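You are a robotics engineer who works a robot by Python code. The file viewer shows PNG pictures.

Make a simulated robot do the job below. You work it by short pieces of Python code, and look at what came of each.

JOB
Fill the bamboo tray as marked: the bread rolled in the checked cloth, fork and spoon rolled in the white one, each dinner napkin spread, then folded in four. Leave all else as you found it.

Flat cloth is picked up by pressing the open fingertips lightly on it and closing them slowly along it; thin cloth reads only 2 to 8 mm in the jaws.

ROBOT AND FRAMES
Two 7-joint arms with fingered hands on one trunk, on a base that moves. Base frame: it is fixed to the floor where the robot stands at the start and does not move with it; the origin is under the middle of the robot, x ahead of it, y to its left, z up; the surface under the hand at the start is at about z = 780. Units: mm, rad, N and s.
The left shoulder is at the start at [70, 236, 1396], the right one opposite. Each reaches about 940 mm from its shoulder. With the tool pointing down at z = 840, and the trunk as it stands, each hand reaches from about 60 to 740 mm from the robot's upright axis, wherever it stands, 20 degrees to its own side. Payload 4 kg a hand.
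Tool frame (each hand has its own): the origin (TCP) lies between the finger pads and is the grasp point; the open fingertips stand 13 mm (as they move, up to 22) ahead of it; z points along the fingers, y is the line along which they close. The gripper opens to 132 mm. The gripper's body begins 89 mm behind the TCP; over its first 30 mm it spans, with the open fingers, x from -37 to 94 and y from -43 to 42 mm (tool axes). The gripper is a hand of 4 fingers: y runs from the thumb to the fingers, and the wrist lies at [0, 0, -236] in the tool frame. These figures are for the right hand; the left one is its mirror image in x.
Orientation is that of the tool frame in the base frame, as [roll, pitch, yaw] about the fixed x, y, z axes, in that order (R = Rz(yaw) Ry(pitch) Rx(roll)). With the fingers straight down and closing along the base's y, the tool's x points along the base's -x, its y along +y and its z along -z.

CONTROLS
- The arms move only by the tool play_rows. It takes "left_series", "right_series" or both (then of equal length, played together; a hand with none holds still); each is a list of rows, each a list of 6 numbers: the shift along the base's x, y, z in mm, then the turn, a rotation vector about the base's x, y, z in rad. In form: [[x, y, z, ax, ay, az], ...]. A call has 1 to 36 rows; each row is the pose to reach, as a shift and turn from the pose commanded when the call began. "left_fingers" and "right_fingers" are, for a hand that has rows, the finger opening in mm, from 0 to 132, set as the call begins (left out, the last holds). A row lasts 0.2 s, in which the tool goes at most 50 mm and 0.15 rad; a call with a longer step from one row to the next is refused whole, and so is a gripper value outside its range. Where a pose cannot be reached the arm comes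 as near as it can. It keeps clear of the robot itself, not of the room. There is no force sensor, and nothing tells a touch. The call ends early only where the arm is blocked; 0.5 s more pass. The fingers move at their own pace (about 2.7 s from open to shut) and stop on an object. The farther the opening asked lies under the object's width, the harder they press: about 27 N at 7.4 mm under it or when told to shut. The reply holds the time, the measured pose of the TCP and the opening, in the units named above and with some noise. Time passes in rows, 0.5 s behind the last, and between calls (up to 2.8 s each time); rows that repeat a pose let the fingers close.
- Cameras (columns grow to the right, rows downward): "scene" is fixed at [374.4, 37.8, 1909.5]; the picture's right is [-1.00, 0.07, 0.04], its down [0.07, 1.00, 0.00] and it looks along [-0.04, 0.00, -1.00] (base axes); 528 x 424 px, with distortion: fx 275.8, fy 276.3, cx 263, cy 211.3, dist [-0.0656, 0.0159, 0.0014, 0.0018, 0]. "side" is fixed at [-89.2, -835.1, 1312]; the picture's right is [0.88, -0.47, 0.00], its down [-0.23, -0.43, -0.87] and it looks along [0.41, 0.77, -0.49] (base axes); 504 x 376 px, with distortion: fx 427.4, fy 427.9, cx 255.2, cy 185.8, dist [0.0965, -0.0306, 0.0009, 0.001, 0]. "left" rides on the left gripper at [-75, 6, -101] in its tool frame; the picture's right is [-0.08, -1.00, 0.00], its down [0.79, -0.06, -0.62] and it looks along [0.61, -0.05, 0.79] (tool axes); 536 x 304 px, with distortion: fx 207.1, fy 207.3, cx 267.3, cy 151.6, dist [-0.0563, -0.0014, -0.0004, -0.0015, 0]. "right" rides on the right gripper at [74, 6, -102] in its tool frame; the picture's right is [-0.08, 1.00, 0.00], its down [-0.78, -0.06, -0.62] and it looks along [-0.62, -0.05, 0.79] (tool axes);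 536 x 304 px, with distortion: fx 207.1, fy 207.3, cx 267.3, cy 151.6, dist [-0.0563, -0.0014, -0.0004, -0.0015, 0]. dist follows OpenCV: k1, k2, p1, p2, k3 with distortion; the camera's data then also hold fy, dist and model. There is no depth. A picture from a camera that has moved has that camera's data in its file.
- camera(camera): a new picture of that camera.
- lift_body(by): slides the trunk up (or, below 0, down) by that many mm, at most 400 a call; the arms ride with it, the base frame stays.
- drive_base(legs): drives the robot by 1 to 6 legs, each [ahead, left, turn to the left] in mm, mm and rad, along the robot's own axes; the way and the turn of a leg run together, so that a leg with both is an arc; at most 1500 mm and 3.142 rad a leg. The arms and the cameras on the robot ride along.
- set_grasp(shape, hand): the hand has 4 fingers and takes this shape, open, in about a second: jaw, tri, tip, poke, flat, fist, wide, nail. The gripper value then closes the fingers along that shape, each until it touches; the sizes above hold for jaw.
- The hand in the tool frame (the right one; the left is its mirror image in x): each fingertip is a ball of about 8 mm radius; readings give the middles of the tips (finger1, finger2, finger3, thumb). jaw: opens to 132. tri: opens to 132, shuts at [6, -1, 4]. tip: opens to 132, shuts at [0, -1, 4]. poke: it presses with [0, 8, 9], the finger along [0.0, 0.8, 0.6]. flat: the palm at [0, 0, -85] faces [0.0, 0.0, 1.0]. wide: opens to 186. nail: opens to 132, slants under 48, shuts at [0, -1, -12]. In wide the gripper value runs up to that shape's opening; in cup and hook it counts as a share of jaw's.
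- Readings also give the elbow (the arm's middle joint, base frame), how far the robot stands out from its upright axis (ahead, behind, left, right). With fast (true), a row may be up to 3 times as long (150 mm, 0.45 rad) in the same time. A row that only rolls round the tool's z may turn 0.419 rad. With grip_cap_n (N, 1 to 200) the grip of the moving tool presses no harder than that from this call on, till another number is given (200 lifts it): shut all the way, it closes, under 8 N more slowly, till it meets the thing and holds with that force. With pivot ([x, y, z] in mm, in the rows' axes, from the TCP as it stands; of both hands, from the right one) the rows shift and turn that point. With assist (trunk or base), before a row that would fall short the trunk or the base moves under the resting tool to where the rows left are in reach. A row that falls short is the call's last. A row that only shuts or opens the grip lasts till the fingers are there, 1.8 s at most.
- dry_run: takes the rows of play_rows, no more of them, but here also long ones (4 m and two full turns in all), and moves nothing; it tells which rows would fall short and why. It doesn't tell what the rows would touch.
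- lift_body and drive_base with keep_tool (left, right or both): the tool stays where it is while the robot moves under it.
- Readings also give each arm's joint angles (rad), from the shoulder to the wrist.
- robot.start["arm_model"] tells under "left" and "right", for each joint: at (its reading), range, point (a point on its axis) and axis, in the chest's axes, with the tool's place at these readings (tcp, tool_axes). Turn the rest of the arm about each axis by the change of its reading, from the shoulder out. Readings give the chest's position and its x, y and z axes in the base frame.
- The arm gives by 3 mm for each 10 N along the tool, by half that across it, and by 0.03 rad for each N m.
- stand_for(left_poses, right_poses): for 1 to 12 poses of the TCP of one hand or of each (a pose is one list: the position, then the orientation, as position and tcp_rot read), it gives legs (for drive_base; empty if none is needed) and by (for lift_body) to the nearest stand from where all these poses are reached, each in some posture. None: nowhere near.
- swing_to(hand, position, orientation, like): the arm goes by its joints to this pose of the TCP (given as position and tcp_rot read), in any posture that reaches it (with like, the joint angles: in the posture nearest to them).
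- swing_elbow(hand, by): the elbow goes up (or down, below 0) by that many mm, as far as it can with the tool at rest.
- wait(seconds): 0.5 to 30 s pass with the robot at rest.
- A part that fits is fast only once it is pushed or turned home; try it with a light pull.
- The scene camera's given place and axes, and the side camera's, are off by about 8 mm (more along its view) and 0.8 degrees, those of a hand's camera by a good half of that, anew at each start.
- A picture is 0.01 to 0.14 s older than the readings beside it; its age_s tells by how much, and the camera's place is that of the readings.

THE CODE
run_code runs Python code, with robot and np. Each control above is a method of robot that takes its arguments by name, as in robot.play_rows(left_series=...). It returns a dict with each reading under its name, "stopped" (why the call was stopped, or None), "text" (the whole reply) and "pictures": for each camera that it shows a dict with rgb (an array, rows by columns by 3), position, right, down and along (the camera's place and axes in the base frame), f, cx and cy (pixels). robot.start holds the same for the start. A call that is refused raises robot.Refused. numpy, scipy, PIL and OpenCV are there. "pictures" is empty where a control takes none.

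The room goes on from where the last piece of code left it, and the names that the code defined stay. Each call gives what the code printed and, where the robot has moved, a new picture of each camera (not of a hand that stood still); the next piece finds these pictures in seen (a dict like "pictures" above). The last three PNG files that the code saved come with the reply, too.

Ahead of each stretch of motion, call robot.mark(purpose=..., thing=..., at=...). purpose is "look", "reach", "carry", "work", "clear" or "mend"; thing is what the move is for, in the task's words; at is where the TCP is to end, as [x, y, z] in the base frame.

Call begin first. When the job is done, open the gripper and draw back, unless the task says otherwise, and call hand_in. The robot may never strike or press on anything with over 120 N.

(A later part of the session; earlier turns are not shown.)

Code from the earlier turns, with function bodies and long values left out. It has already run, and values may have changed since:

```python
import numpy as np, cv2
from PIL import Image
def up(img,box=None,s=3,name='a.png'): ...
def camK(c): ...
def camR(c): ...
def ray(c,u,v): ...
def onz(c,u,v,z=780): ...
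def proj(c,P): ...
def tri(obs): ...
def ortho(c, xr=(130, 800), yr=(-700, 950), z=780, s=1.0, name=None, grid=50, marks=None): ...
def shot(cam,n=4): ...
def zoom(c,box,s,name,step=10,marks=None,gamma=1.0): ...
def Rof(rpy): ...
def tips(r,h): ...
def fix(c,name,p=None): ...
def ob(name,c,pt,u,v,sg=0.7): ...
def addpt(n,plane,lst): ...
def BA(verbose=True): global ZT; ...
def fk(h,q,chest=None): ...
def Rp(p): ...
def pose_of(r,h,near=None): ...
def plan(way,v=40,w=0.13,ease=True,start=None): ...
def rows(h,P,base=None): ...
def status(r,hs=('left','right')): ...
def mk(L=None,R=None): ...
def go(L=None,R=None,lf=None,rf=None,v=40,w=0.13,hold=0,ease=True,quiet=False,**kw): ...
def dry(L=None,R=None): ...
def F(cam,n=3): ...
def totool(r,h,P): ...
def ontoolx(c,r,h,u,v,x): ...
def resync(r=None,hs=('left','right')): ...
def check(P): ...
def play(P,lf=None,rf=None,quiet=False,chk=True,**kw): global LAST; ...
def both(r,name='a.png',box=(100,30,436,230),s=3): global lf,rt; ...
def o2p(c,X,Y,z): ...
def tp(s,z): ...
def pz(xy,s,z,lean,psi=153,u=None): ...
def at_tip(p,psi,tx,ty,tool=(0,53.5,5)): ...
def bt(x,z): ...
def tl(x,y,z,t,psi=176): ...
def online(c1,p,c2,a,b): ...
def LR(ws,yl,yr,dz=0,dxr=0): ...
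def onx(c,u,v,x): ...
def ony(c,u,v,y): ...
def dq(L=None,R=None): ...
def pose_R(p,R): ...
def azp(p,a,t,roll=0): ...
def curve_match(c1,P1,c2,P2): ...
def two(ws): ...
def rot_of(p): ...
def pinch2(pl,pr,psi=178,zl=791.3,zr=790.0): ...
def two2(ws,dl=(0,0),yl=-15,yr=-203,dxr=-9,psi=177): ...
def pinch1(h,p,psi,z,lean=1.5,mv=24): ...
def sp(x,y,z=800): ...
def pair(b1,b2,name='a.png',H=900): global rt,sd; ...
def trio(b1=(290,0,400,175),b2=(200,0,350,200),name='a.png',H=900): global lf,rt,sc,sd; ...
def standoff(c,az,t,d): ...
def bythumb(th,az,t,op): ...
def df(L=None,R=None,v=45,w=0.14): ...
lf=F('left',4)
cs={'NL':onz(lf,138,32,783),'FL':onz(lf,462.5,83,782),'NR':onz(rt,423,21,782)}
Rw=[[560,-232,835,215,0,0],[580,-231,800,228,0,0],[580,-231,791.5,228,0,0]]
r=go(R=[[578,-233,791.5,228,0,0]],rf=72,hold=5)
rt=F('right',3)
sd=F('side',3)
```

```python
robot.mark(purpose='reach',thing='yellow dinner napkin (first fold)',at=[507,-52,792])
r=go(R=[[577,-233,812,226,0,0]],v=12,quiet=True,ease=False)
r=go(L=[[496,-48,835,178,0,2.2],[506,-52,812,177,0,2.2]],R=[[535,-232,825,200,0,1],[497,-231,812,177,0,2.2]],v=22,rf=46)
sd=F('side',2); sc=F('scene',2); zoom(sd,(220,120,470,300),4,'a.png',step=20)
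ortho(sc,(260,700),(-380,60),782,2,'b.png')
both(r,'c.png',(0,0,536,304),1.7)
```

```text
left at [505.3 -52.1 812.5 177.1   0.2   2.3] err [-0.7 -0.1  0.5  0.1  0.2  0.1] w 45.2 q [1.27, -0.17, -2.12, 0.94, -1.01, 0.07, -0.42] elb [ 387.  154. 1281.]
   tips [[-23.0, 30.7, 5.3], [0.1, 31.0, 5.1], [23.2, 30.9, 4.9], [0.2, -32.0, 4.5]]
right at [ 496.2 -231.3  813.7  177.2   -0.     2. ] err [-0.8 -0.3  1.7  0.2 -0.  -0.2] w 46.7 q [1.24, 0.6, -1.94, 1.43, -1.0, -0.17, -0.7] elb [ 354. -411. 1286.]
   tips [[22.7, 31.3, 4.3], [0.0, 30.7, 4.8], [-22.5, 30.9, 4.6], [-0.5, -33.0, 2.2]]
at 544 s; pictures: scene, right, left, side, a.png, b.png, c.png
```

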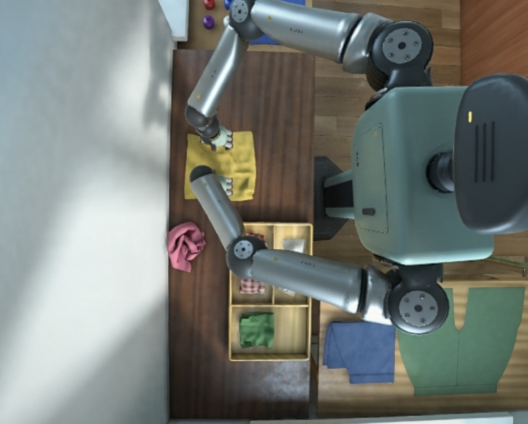

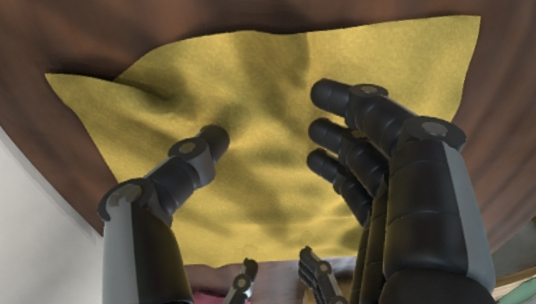

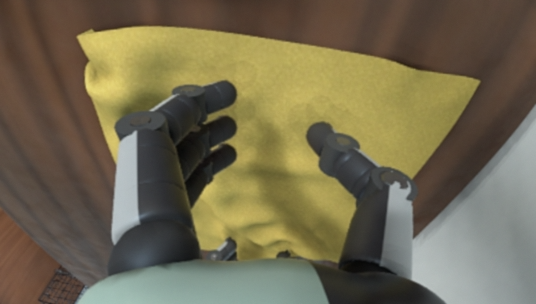

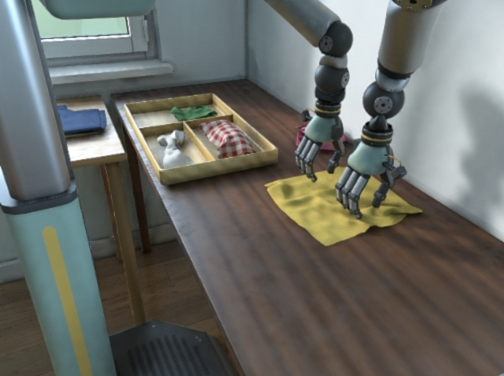

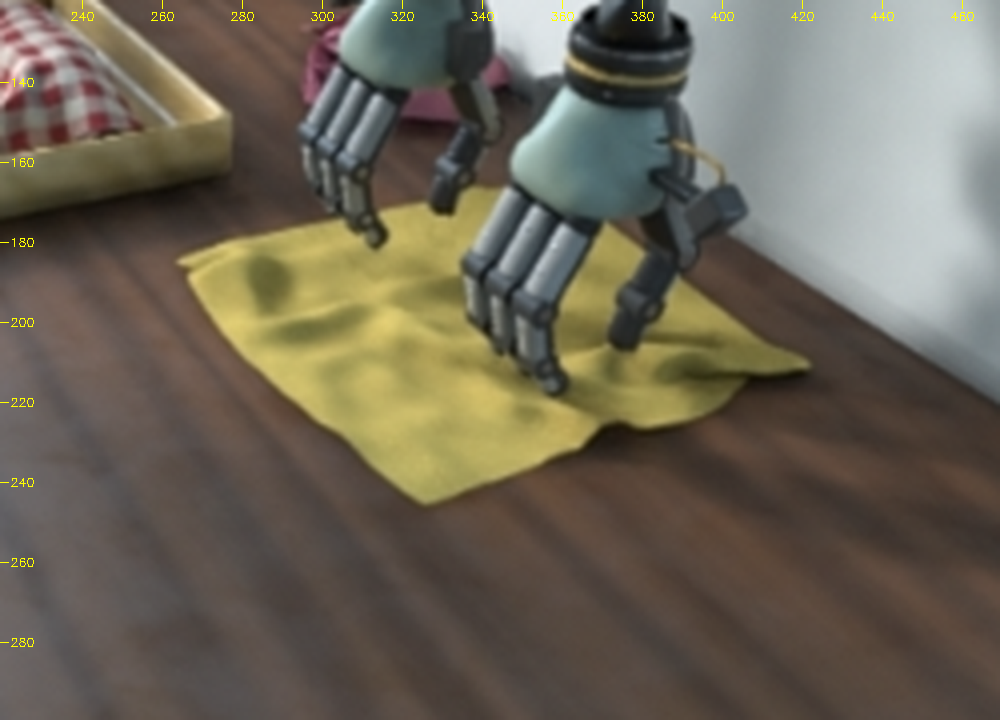

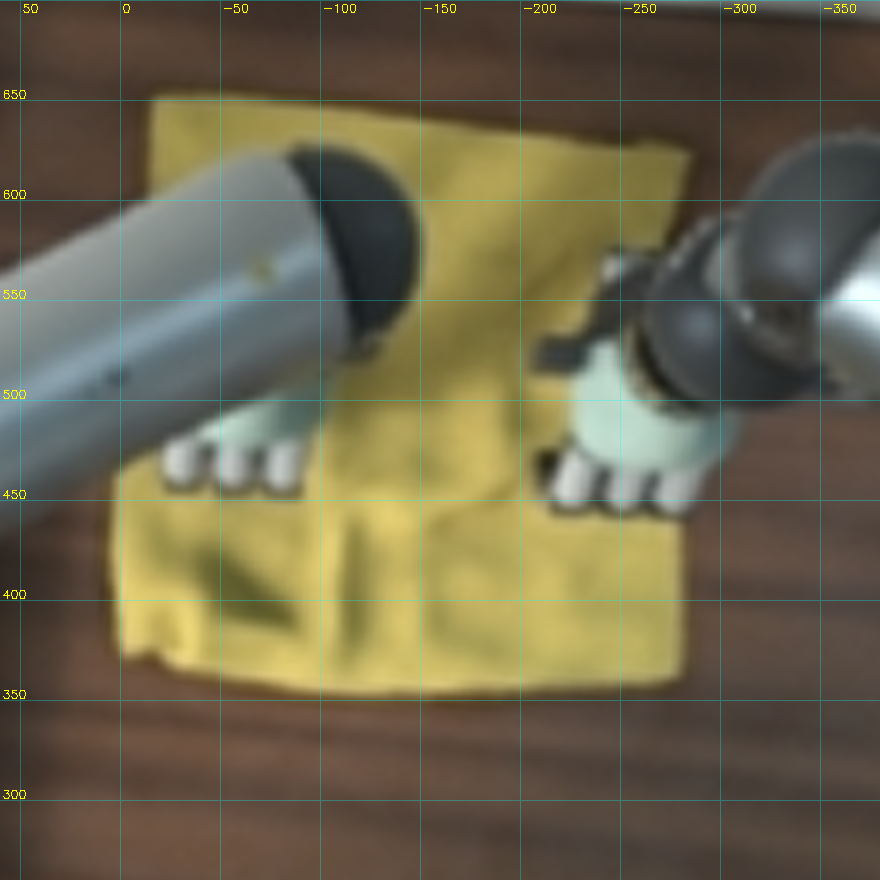

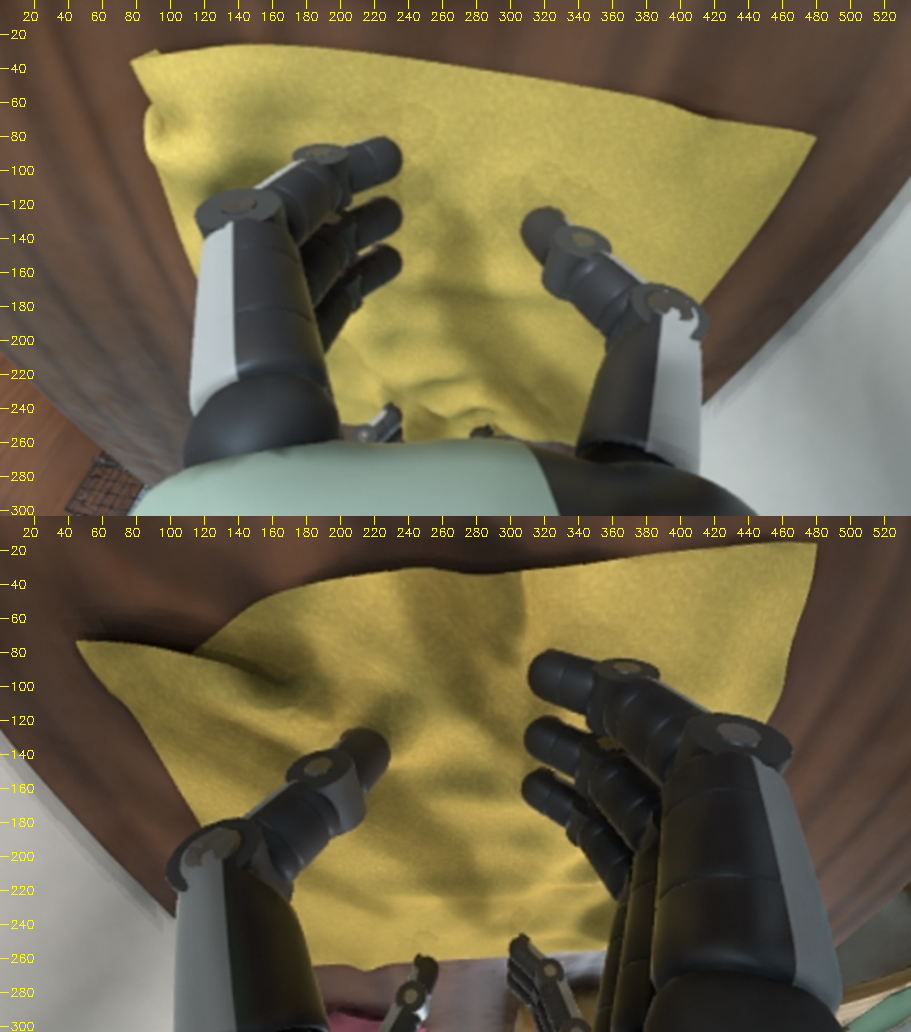

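```python
print('L near',[np.round(onz(lf,*p,783))[:2].tolist() for p in [(77,36),(85,80),(100,120),(114,160)]])
print('L far',[np.round(onz(lf,*p,782))[:2].tolist() for p in [(480,80),(455,122),(435,150),(413,177)]])
print('L side',[np.round(onz(lf,*p,782))[:2].tolist() for p in [(160,26),(270,40),(380,57)]])
print('R near',[np.round(onz(rt,*p,782))[:2].tolist() for p in [(480,16),(474,50),(463,80),(455,120)]])
print('R far',[np.round(onz(rt,*p,783))[:2].tolist() for p in [(45,74),(65,103),(82,120),(118,178)]])
print('R side',[np.round(onz(rt,*p,782))[:2].tolist() for p in [(400,20),(330,30),(245,30),(180,40),(150,52)]])
```

```text
L near [[378.0, -2.0], [370.0, -31.0], [366.0, -65.0], [360.0, -108.0]]
L far [[650.0, -17.0], [650.0, -51.0], [648.0, -79.0], [643.0, -111.0]]
L side [[436.0, 3.0], [503.0, -3.0], [574.0, -9.0]]
R near [[362.0, -279.0], [358.0, -259.0], [358.0, -240.0], [350.0, -207.0]]
R far [[627.0, -281.0], [627.0, -261.0], [623.0, -247.0], [629.0, -191.0]]
R side [[413.0, -280.0], [453.0, -278.0], [500.0, -284.0], [536.0, -284.0], [556.0, -281.0]]
at 544 s; pictures: none, as the robot has not moved
```

```python
r=pinch2((507,-51),(495,-235),psi=176.5,zl=791.5,zr=790.7)
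both(r,'c.png',(120,40,420,220),2.6)
```

```text
[[478.5 -24.8 790.6]
 [476.8 -47.8 790.8]
 [475.5 -70.9 790.9]
 [539.5 -51.3 791.6]] [[ 462.5 -255.9  791.6]
 [ 464.3 -233.3  791.1]
 [ 465.4 -210.8  791.4]
 [ 527.1 -236.6  792. ]]
left at [527.2 -52.8 796.2 176.6   0.2   2. ] err [ 0.2 -0.6  4.7  0.1  0.2 -0.2] w 0.0 q [1.21, -0.26, -2.19, 0.69, -0.99, 0.17, -0.53] elb [ 372.  123. 1262.]
   tips [[-23.5, 2.5, 6.2], [-0.1, 5.0, 6.0], [23.2, 1.1, 4.8], [-0.5, -12.1, 4.2]]
right at [ 516.4 -235.6  796.2  176.8    0.2    1.6] err [ 1.4  0.6  5.5  0.3  0.2 -0.6] w 0.2 q [1.22, 0.55, -1.94, 1.29, -0.97, -0.13, -0.76] elb [ 360. -392. 1274.]
   tips [[23.1, 2.8, 5.8], [0.3, 6.2, 7.2], [-23.3, 1.8, 6.2], [0.3, -10.5, 5.4]]
at 551 s; pictures: scene, right, left, side, c.png
```

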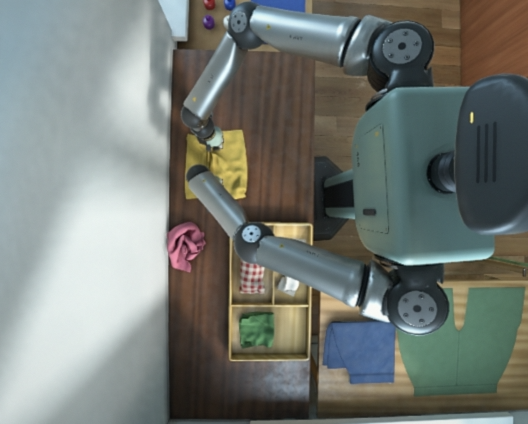

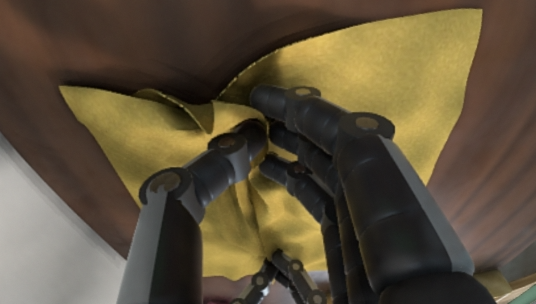

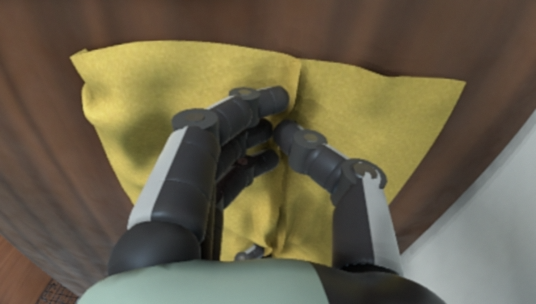

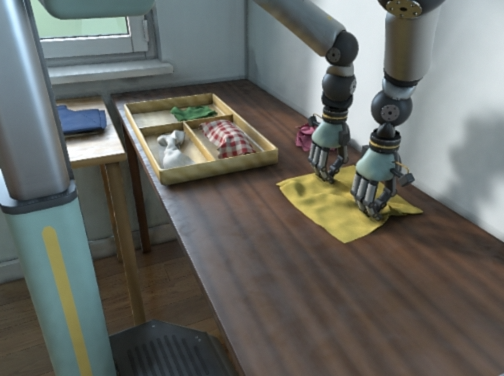

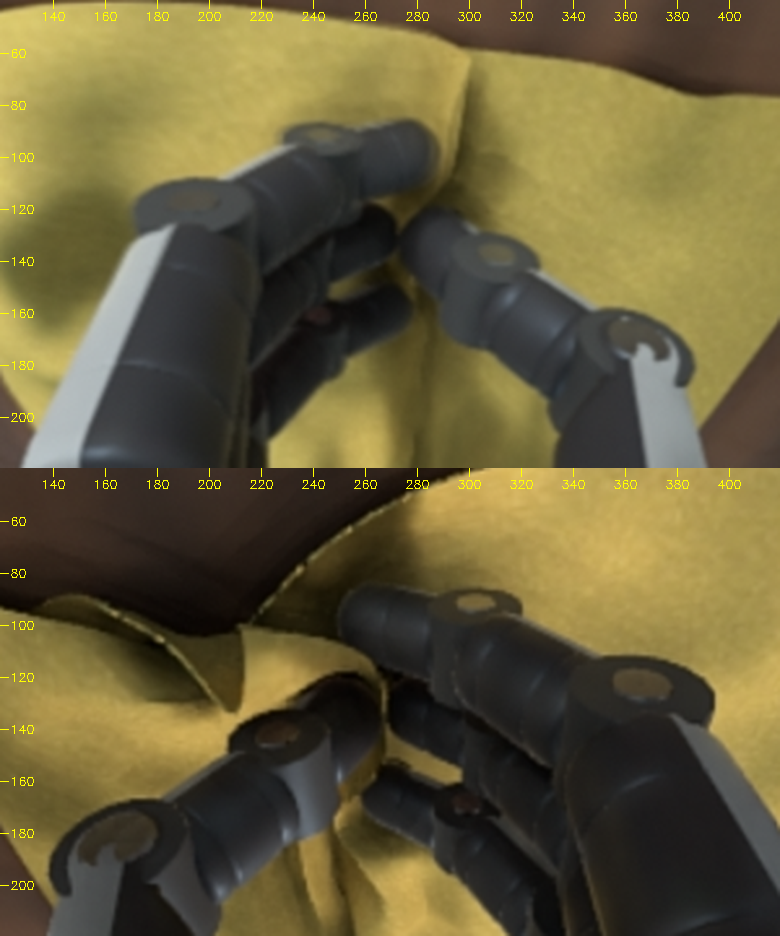

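```python
lf=F('left',6); rt=F('right',4); sd=F('side',4)
zoom(lf,(235,50,335,190),7,'a.png',step=10,gamma=0.6)
zoom(sd,(295,150,375,205),12,'b.png',step=10,gamma=0.8)
zoom(rt,(215,215,335,300),9,'c.png',step=10,gamma=0.7)
print(np.round(onz(lf,70,56,783)),np.round(onz(lf,465,82,782)),np.round(onz(lf,299,59,786)))
```

```text
[406.  -9. 783.] [647. -16. 782.] [543.  -8. 786.]
at 559 s; pictures: a.png, b.png, c.png
```

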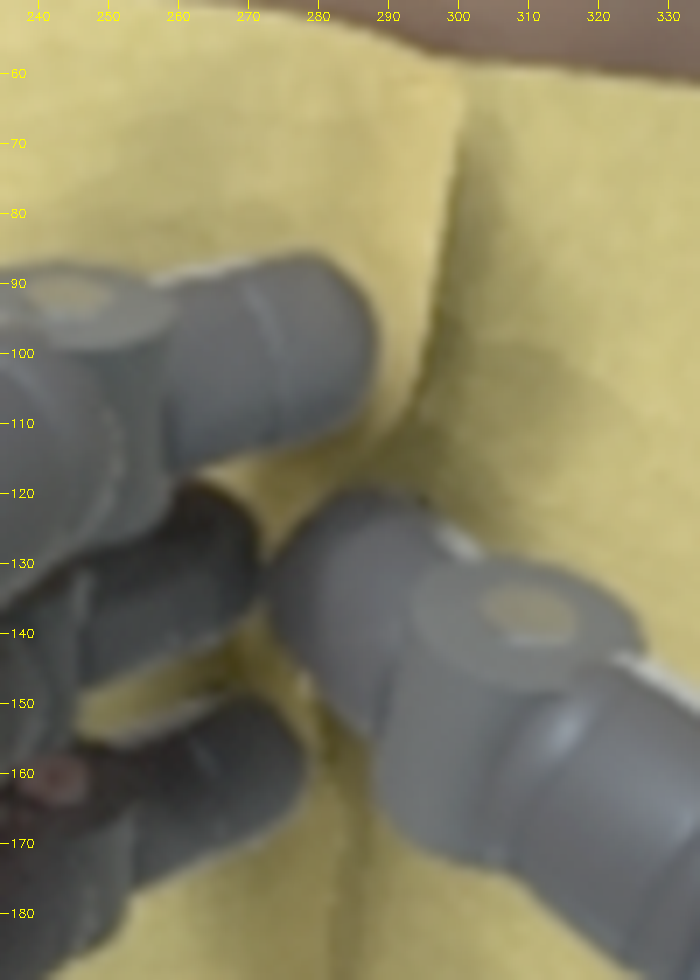

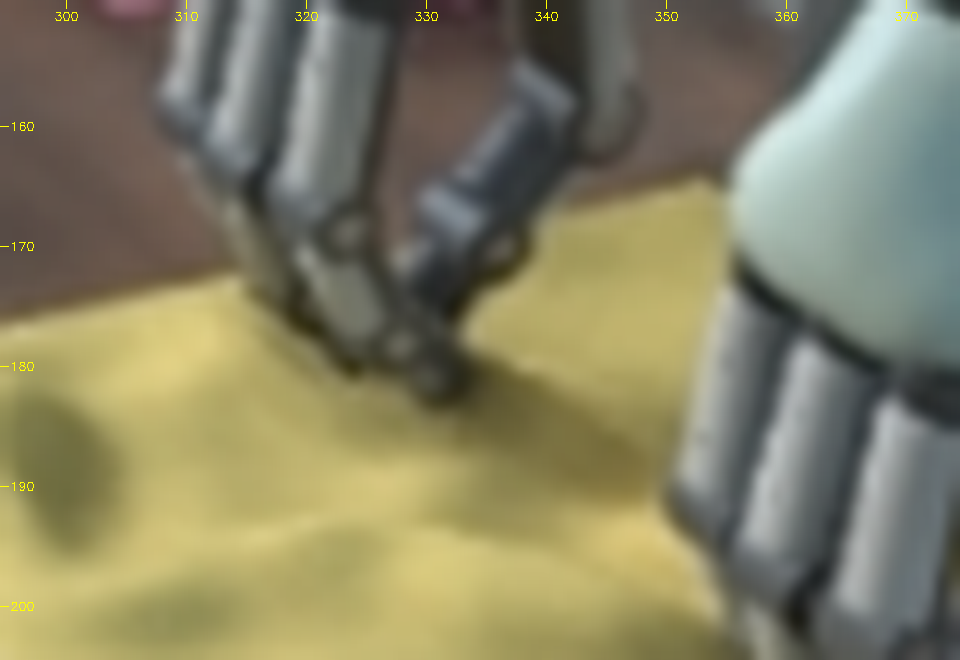

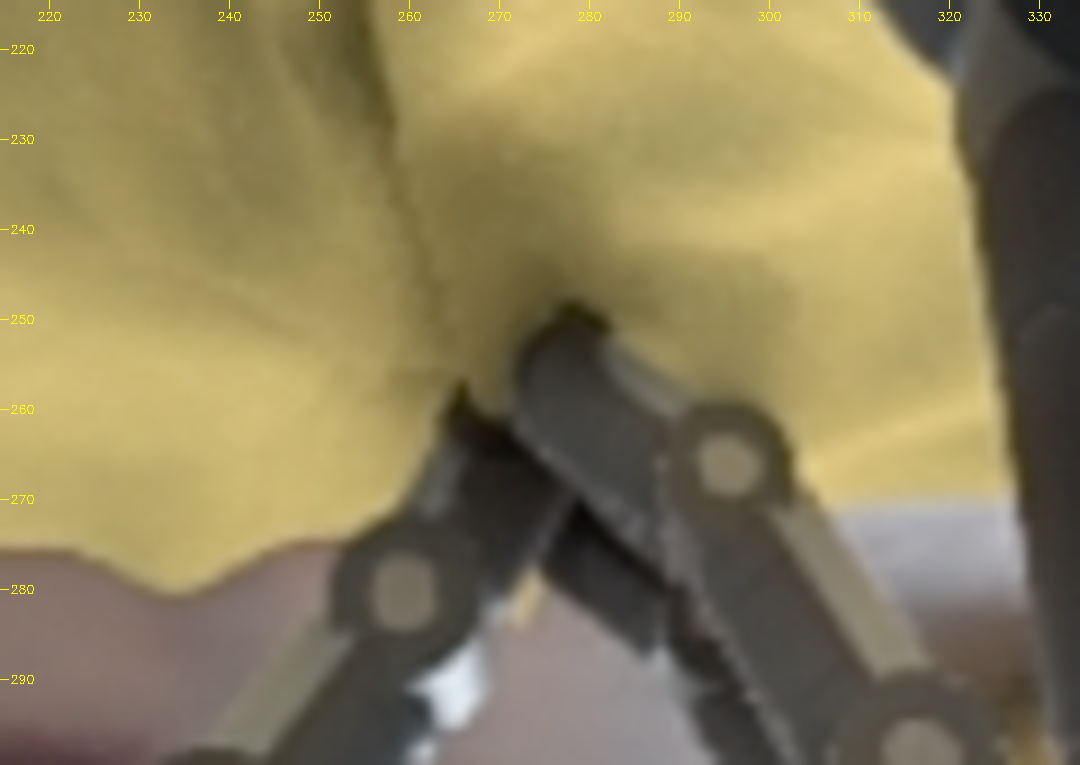

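```python
robot.mark(purpose='mend',thing='yellow dinner napkin (left pinch of the first fold)',at=[540,-52,792])
r=go(L=[[526,-52,806,176.5,0,2.2]],v=10,ease=False,quiet=True)
r=go(L=[[522,-51,806,176.5,0,2.2]],lf=44,hold=3,quiet=True)
r=pinch1('left',(522,-51),176.5,791.8,lean=2.0,mv=19)
lf=F('left',3)
zoom(lf,(140,20,420,220),3.5,'a.png',step=20,gamma=0.8)
```

```text
[[494.9 -26.9 791.4]
 [494.1 -49.9 791.6]
 [492.3 -73.1 789.8]
 [554.  -53.5 790.7]]
left at [541.1 -53.2 794.9 176.6   0.1   1.7] err [ 0.1 -1.   3.1  0.1 -0.  -0.3] w 0.1 q [1.18, -0.3, -2.17, 0.54, -1.01, 0.2, -0.62] elb [ 361.  105. 1254.]
   tips [[-23.2, 4.2, 5.1], [-0.1, 6.7, 6.0], [23.5, 1.0, 4.5], [0.0, -11.0, 3.7]]
[[538.2 -29.8 789.9]
 [534.2 -52.7 789.1]
 [538.6 -76.6 790.4]
 [552.  -53.9 790.9]]
at 565 s; pictures: scene, left, side, a.png
```

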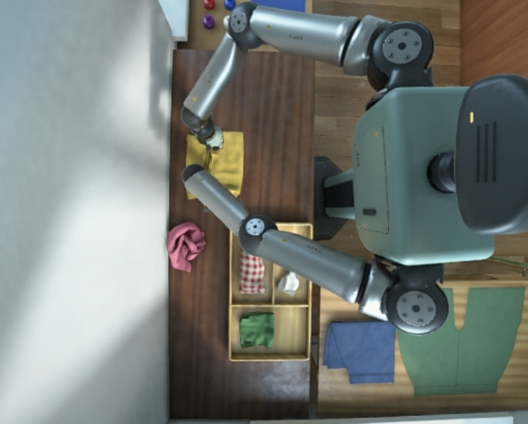

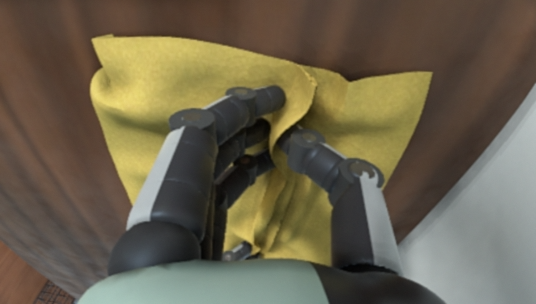

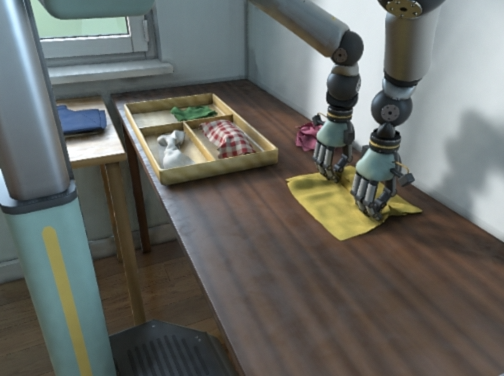

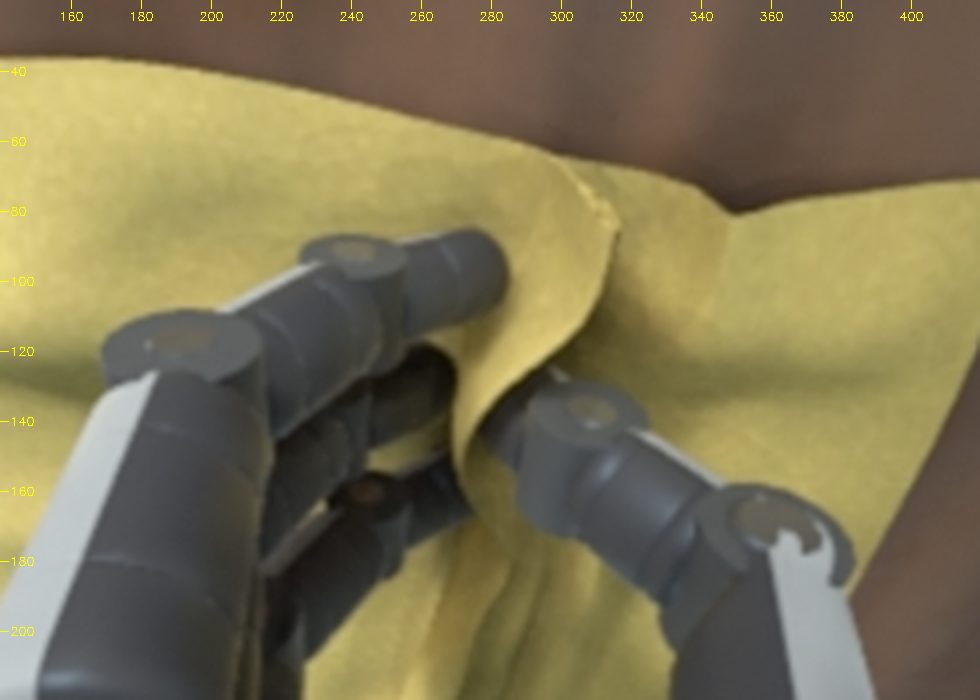

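```python
robot.mark(purpose='work',thing='yellow dinner napkin (first fold)',at=[360,-20,801])
Lw=[[538,-50,830,176.5,0,2],[522,-35,895,177,0,0],[505,-20,945,177,0,-2]]
Rw=[[517,-235,830,176.5,0,2],[508,-221,895,177,0,0],[496,-207,945,177,0,-2]]
r=go(L=Lw,R=Rw,v=[12,18,18])
```

```text
left at [505.6 -20.6 945.3 177.1  -0.1  -1.6] err [ 0.6 -0.6  0.3  0.1 -0.1  0.4] w 0.1 q [1.48, 0.09, -1.89, 1.44, -1.23, -0.07, -0.26] elb [ 417.  237. 1359.]
   tips [[-23.8, 1.4, 4.8], [0.6, 9.7, 5.8], [22.5, -1.7, 3.7], [-0.4, -7.7, 3.1]]
right at [ 496.1 -207.3  945.8  177.4    0.2   -1.9] err [ 0.1 -0.3  0.8  0.4  0.2  0.1] w 0.2 q [1.45, 0.71, -1.84, 1.79, -1.23, -0.19, -0.46] elb [ 351. -436. 1355.]
   tips [[22.6, -0.6, 4.0], [-0.6, 7.6, 7.2], [-22.7, -0.7, 4.4], [0.2, -9.8, 3.5]]
at 568 s; pictures: scene, right, left, side
```

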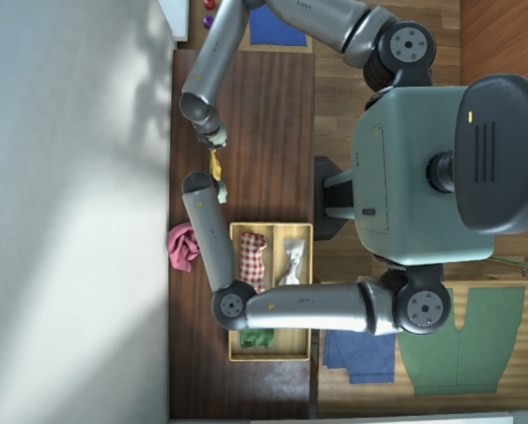

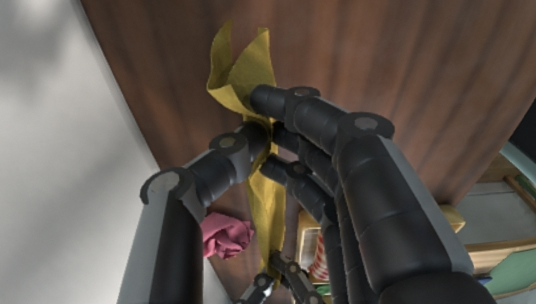

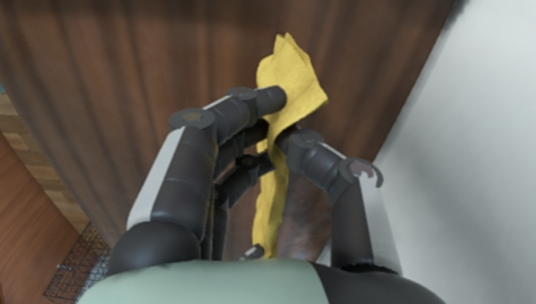

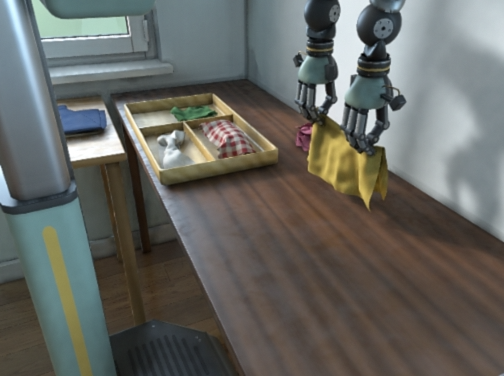

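```python
sd=F('side',1); zoom(sd,(280,70,430,240),5.5,'a.png',step=20)
both(r,'c.png',(120,0,420,220),2.4)
```

```text
at 569 s; pictures: a.png, c.png
```

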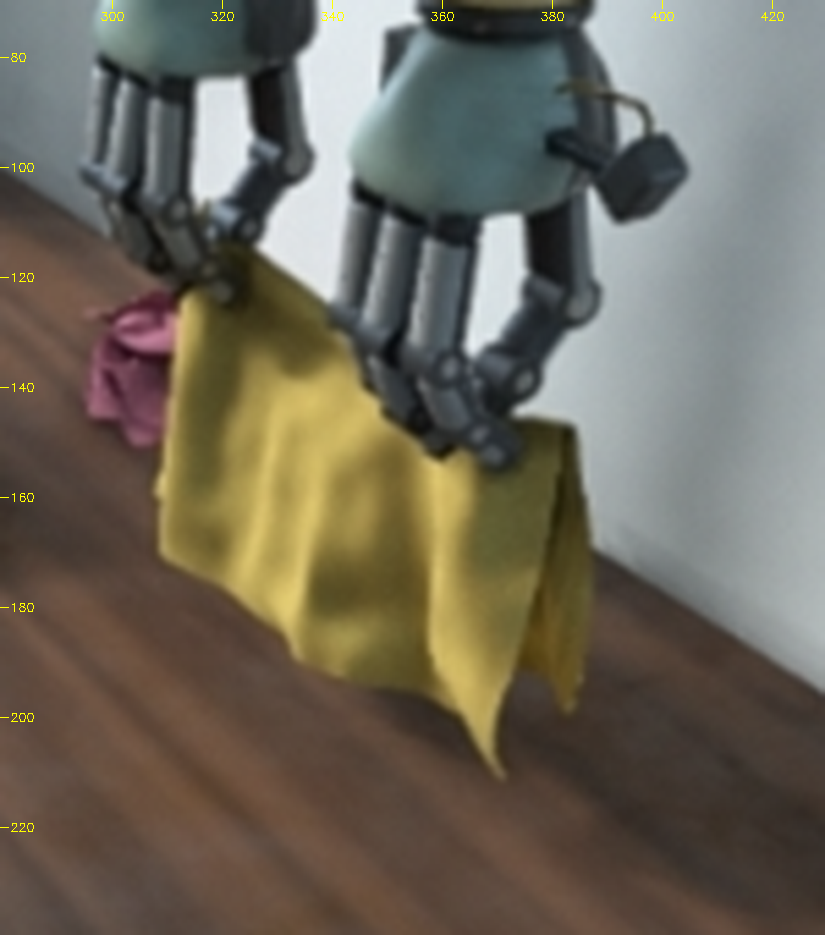

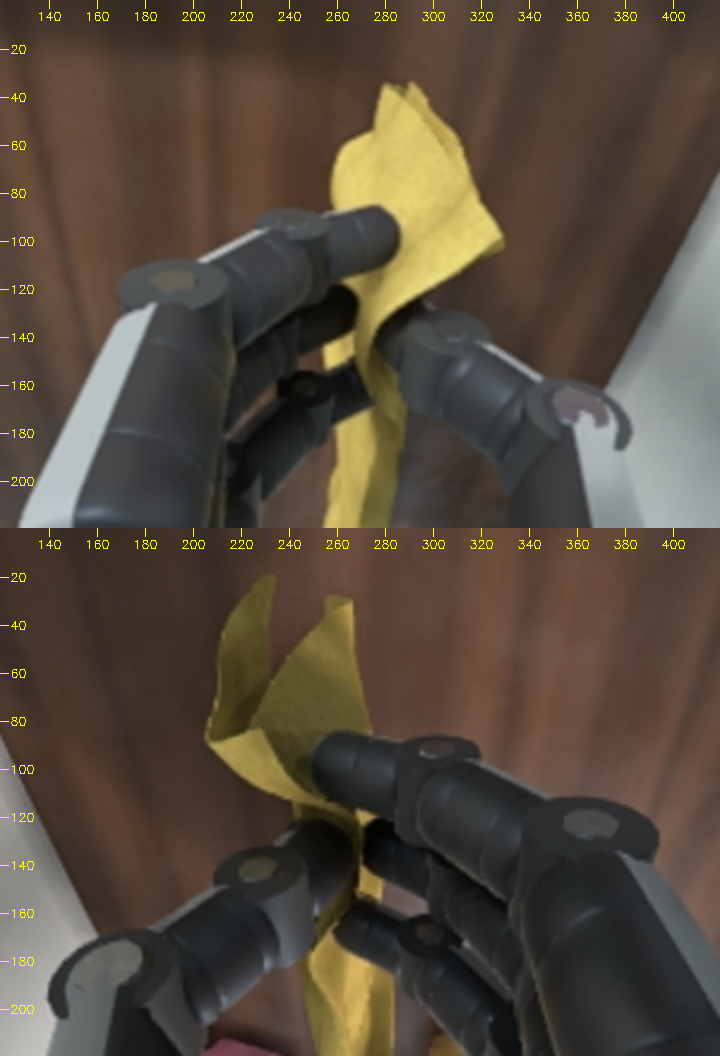

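```python
W=two2([(492,924,-4),(460,888,-7),(384,813,-15),(352,802,-18)],yl=-20,yr=-207)
print(df(**W))
r=go(**W,v=[14,18,20,12])
sd=F('side',2); sc=F('scene',2); zoom(sd,(230,130,400,260),6,'a.png',step=20)
ortho(sc,(260,600),(-330,90),782,2.4,'b.png')
both(r,'c.png',(60,0,480,240),2.0)
```

```text
('OK', 5)
left at [352.7 -19.7 802.  176.8  -0.1 -17.8] err [ 0.7  0.3  0.  -0.2 -0.1  0.2] w 0.1 q [1.15, -0.01, -2.16, 1.69, -1.08, -0.79, 0.1] elb [ 380.  207. 1239.]
   tips [[-23.8, 1.4, 4.8], [0.6, 9.7, 5.8], [22.5, -1.7, 3.7], [-0.4, -7.7, 3.1]]
right at [ 341.8 -207.3  803.   177.3   -0.2  -18.1] err [-1.2 -0.3  1.   0.3 -0.2 -0.1] w 0.2 q [1.07, 0.82, -2.15, 2.05, -0.5, -0.97, -0.7] elb [ 286. -473. 1254.]
   tips [[22.6, -0.6, 4.0], [-0.6, 7.6, 7.2], [-22.7, -0.7, 4.4], [0.2, -9.8, 3.5]]
at 573 s; pictures: scene, right, left, side, a.png, b.png, c.png
```

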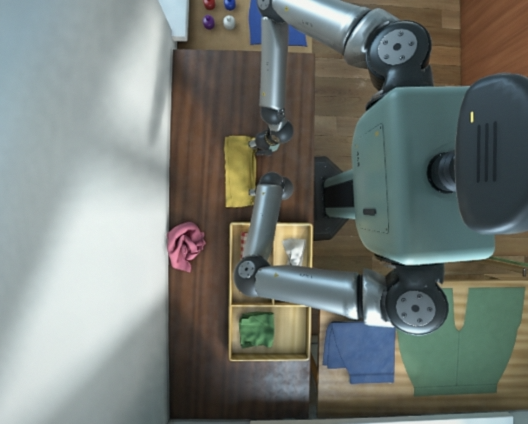

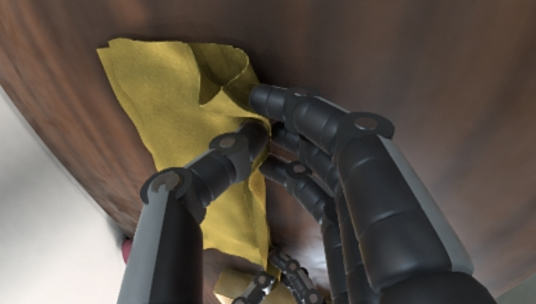

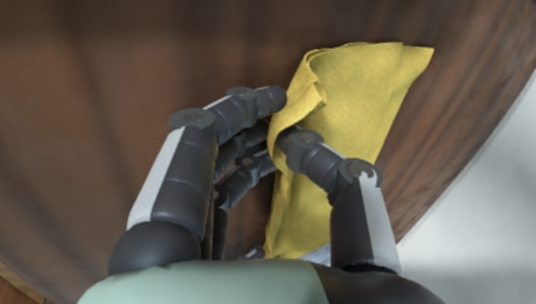

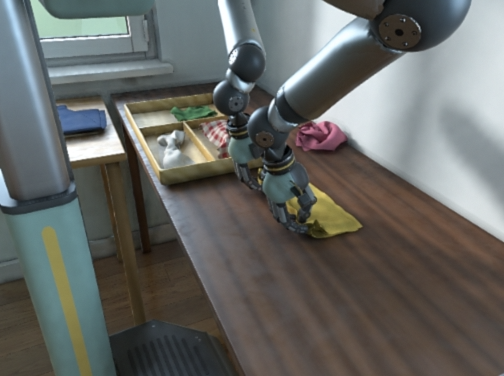

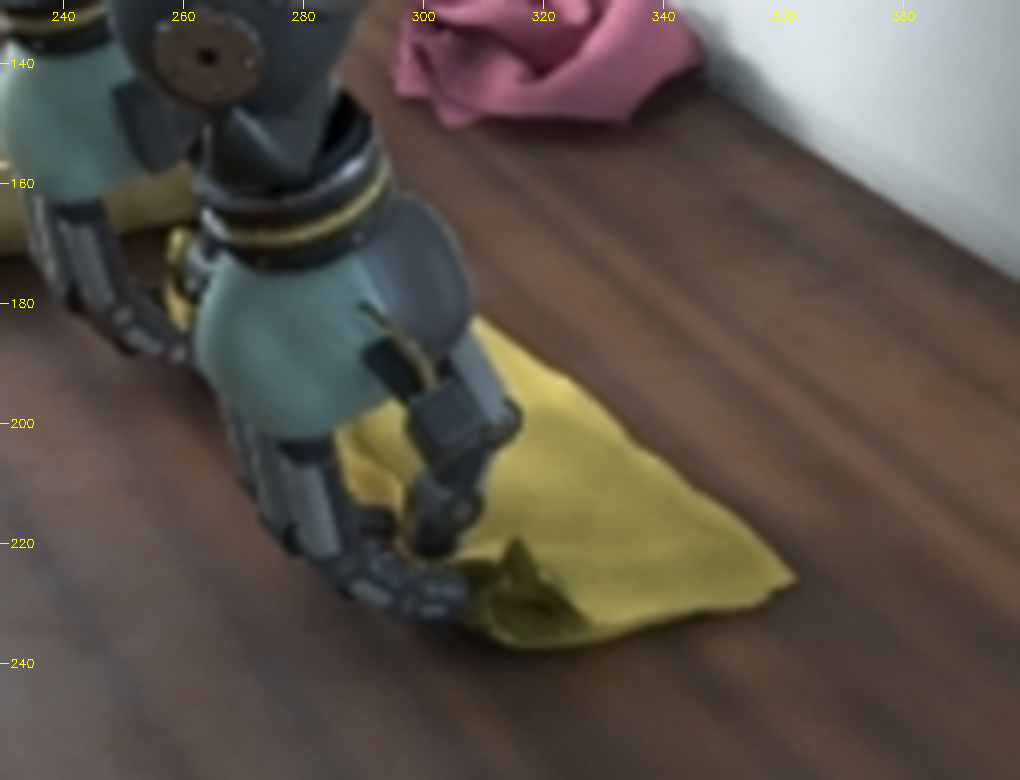

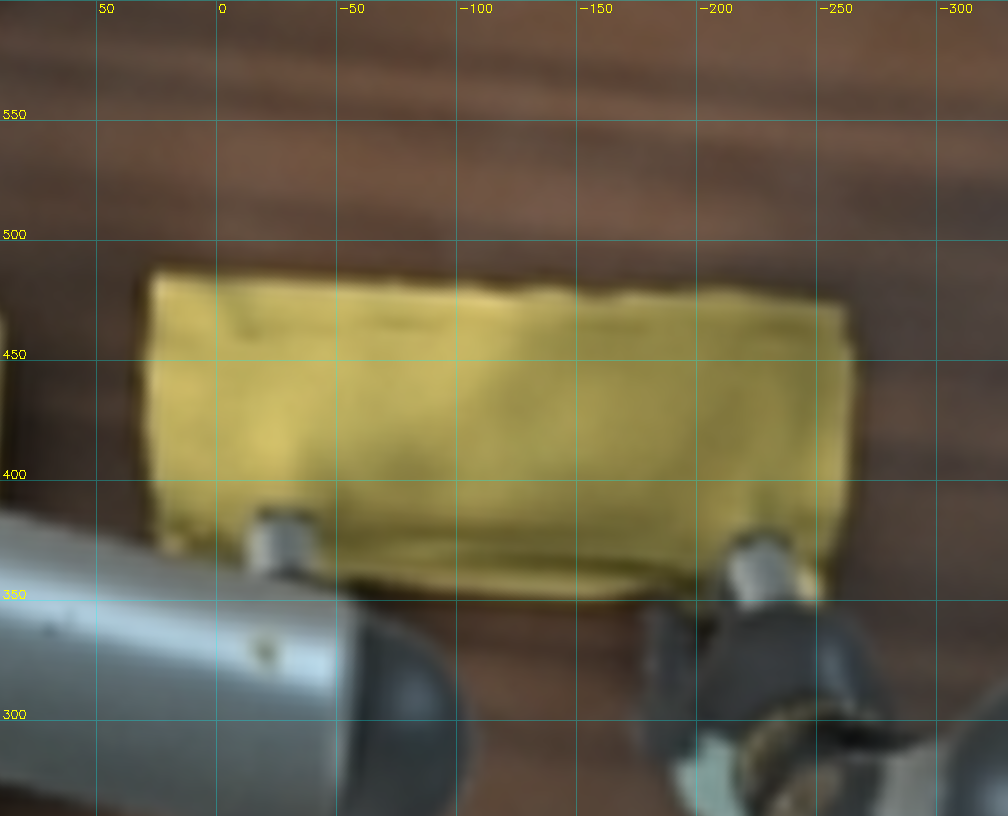

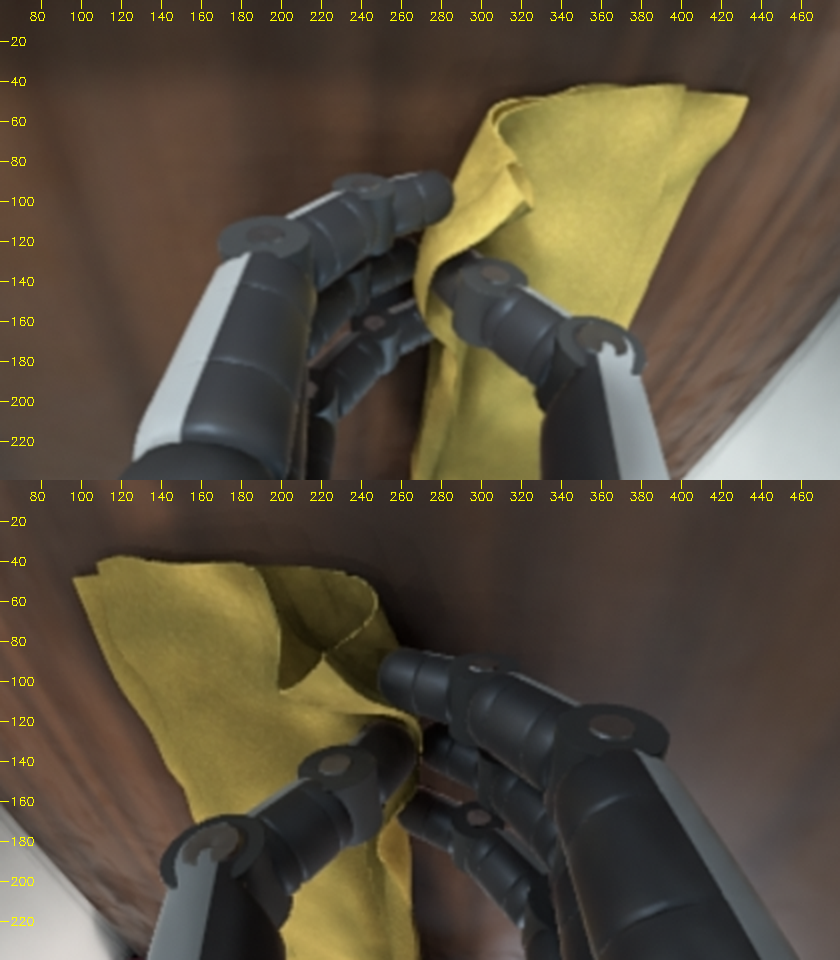

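```python
lf=F('left',5); rt=F('right',5)
a=zoom(lf,(330,30,450,170),6,None,step=20,gamma=1.2); b=zoom(rt,(80,25,200,165),6,None,step=20,gamma=1.0)
Image.fromarray(np.hstack([a,b])).save('a.png')
print('L bottom',[np.round(onz(lf,*p,782))[:2].tolist() for p in [(432,48),(410,85),(385,135)]])
print('L top',[np.round(onz(lf,*p,784.5))[:2].tolist() for p in [(402,42),(392,80),(372,125)]])
print('R bottom',[np.round(onz(rt,*p,782))[:2].tolist() for p in [(96,48),(115,92),(140,135)]])
print('R top',[np.round(onz(rt,*p,785))[:2].tolist() for p in [(108,40),(122,90),(150,130)]])
```

```text
L bottom [[489.0, 26.0], [482.0, -3.0], [478.0, -53.0]]
L top [[452.0, 30.0], [456.0, 3.0], [453.0, -37.0]]
R bottom [[473.0, -260.0], [479.0, -226.0], [478.0, -183.0]]
R top [[452.0, -264.0], [464.0, -228.0], [457.0, -192.0]]
at 573 s; pictures: a.png
```

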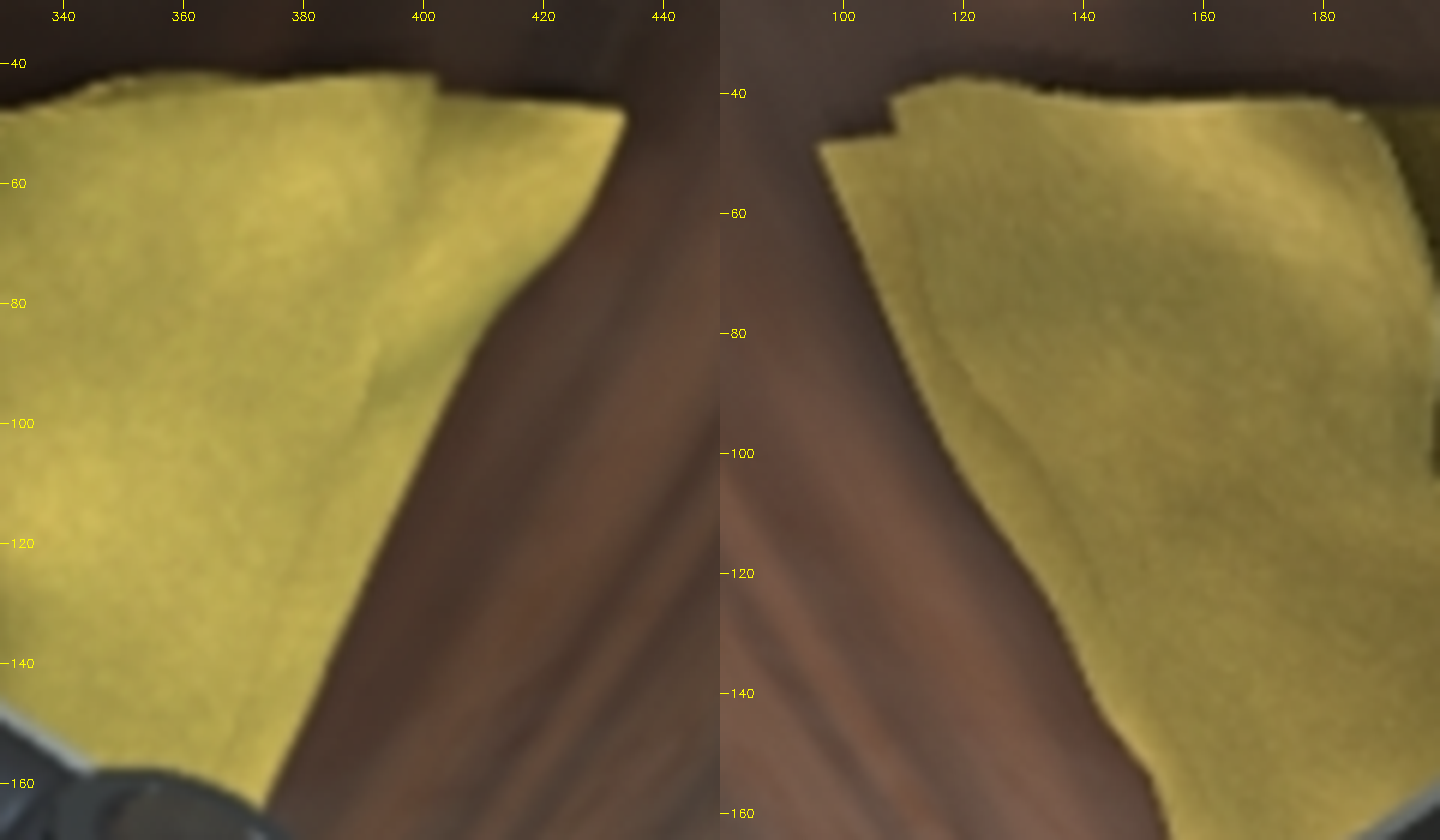

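```python
robot.mark(purpose='clear',thing='yellow dinner napkin',at=[385,-70,870])
W=two2([(350,802,-18)],yl=-20,yr=-207)
r=go(**W,lf=34,rf=34,hold=3,quiet=True)
Lw=[[343,-20,816,177,0,-16],[345,-22,850,177,0,-8],[385,-25,875,177,0,0]]
Rw=[[334,-207,816,177,0,-16],[336,-212,850,177,0,-8],[376,-230,875,177,0,0]]
r=go(L=Lw,R=Rw,v=[8,18,24])
sd=F('side',3); sc=F('scene',3); zoom(sd,(230,130,400,260),6,'a.png',step=20)
ortho(sc,(260,600),(-330,90),782,2.4,'b.png')
both(r,'c.png',(60,0,480,260),2.0)
```

```text
left at [385.3 -24.5 875.9 177.   -0.2   0. ] err [ 0.3  0.5  0.9 -0.  -0.2  0. ] w 34.1 q [1.31, 0.09, -1.95, 1.67, -1.19, -0.3, -0.06] elb [ 402.  240. 1294.]
   tips [[-22.6, 24.3, 5.5], [0.0, 24.6, 5.0], [22.4, 25.0, 5.4], [-0.3, -26.6, 4.2]]
right at [ 375.7 -229.8  875.4  177.5    0.1    0. ] err [-0.3  0.2  0.4  0.5  0.1  0. ] w 33.4 q [1.27, 0.85, -1.93, 2.02, -1.11, -0.43, -0.42] elb [ 309. -476. 1312.]
   tips [[22.3, 25.4, 5.4], [-0.3, 24.5, 6.1], [-22.1, 24.5, 5.2], [0.0, -27.1, 4.4]]
at 578 s; pictures: scene, right, left, side, a.png, b.png, c.png
```

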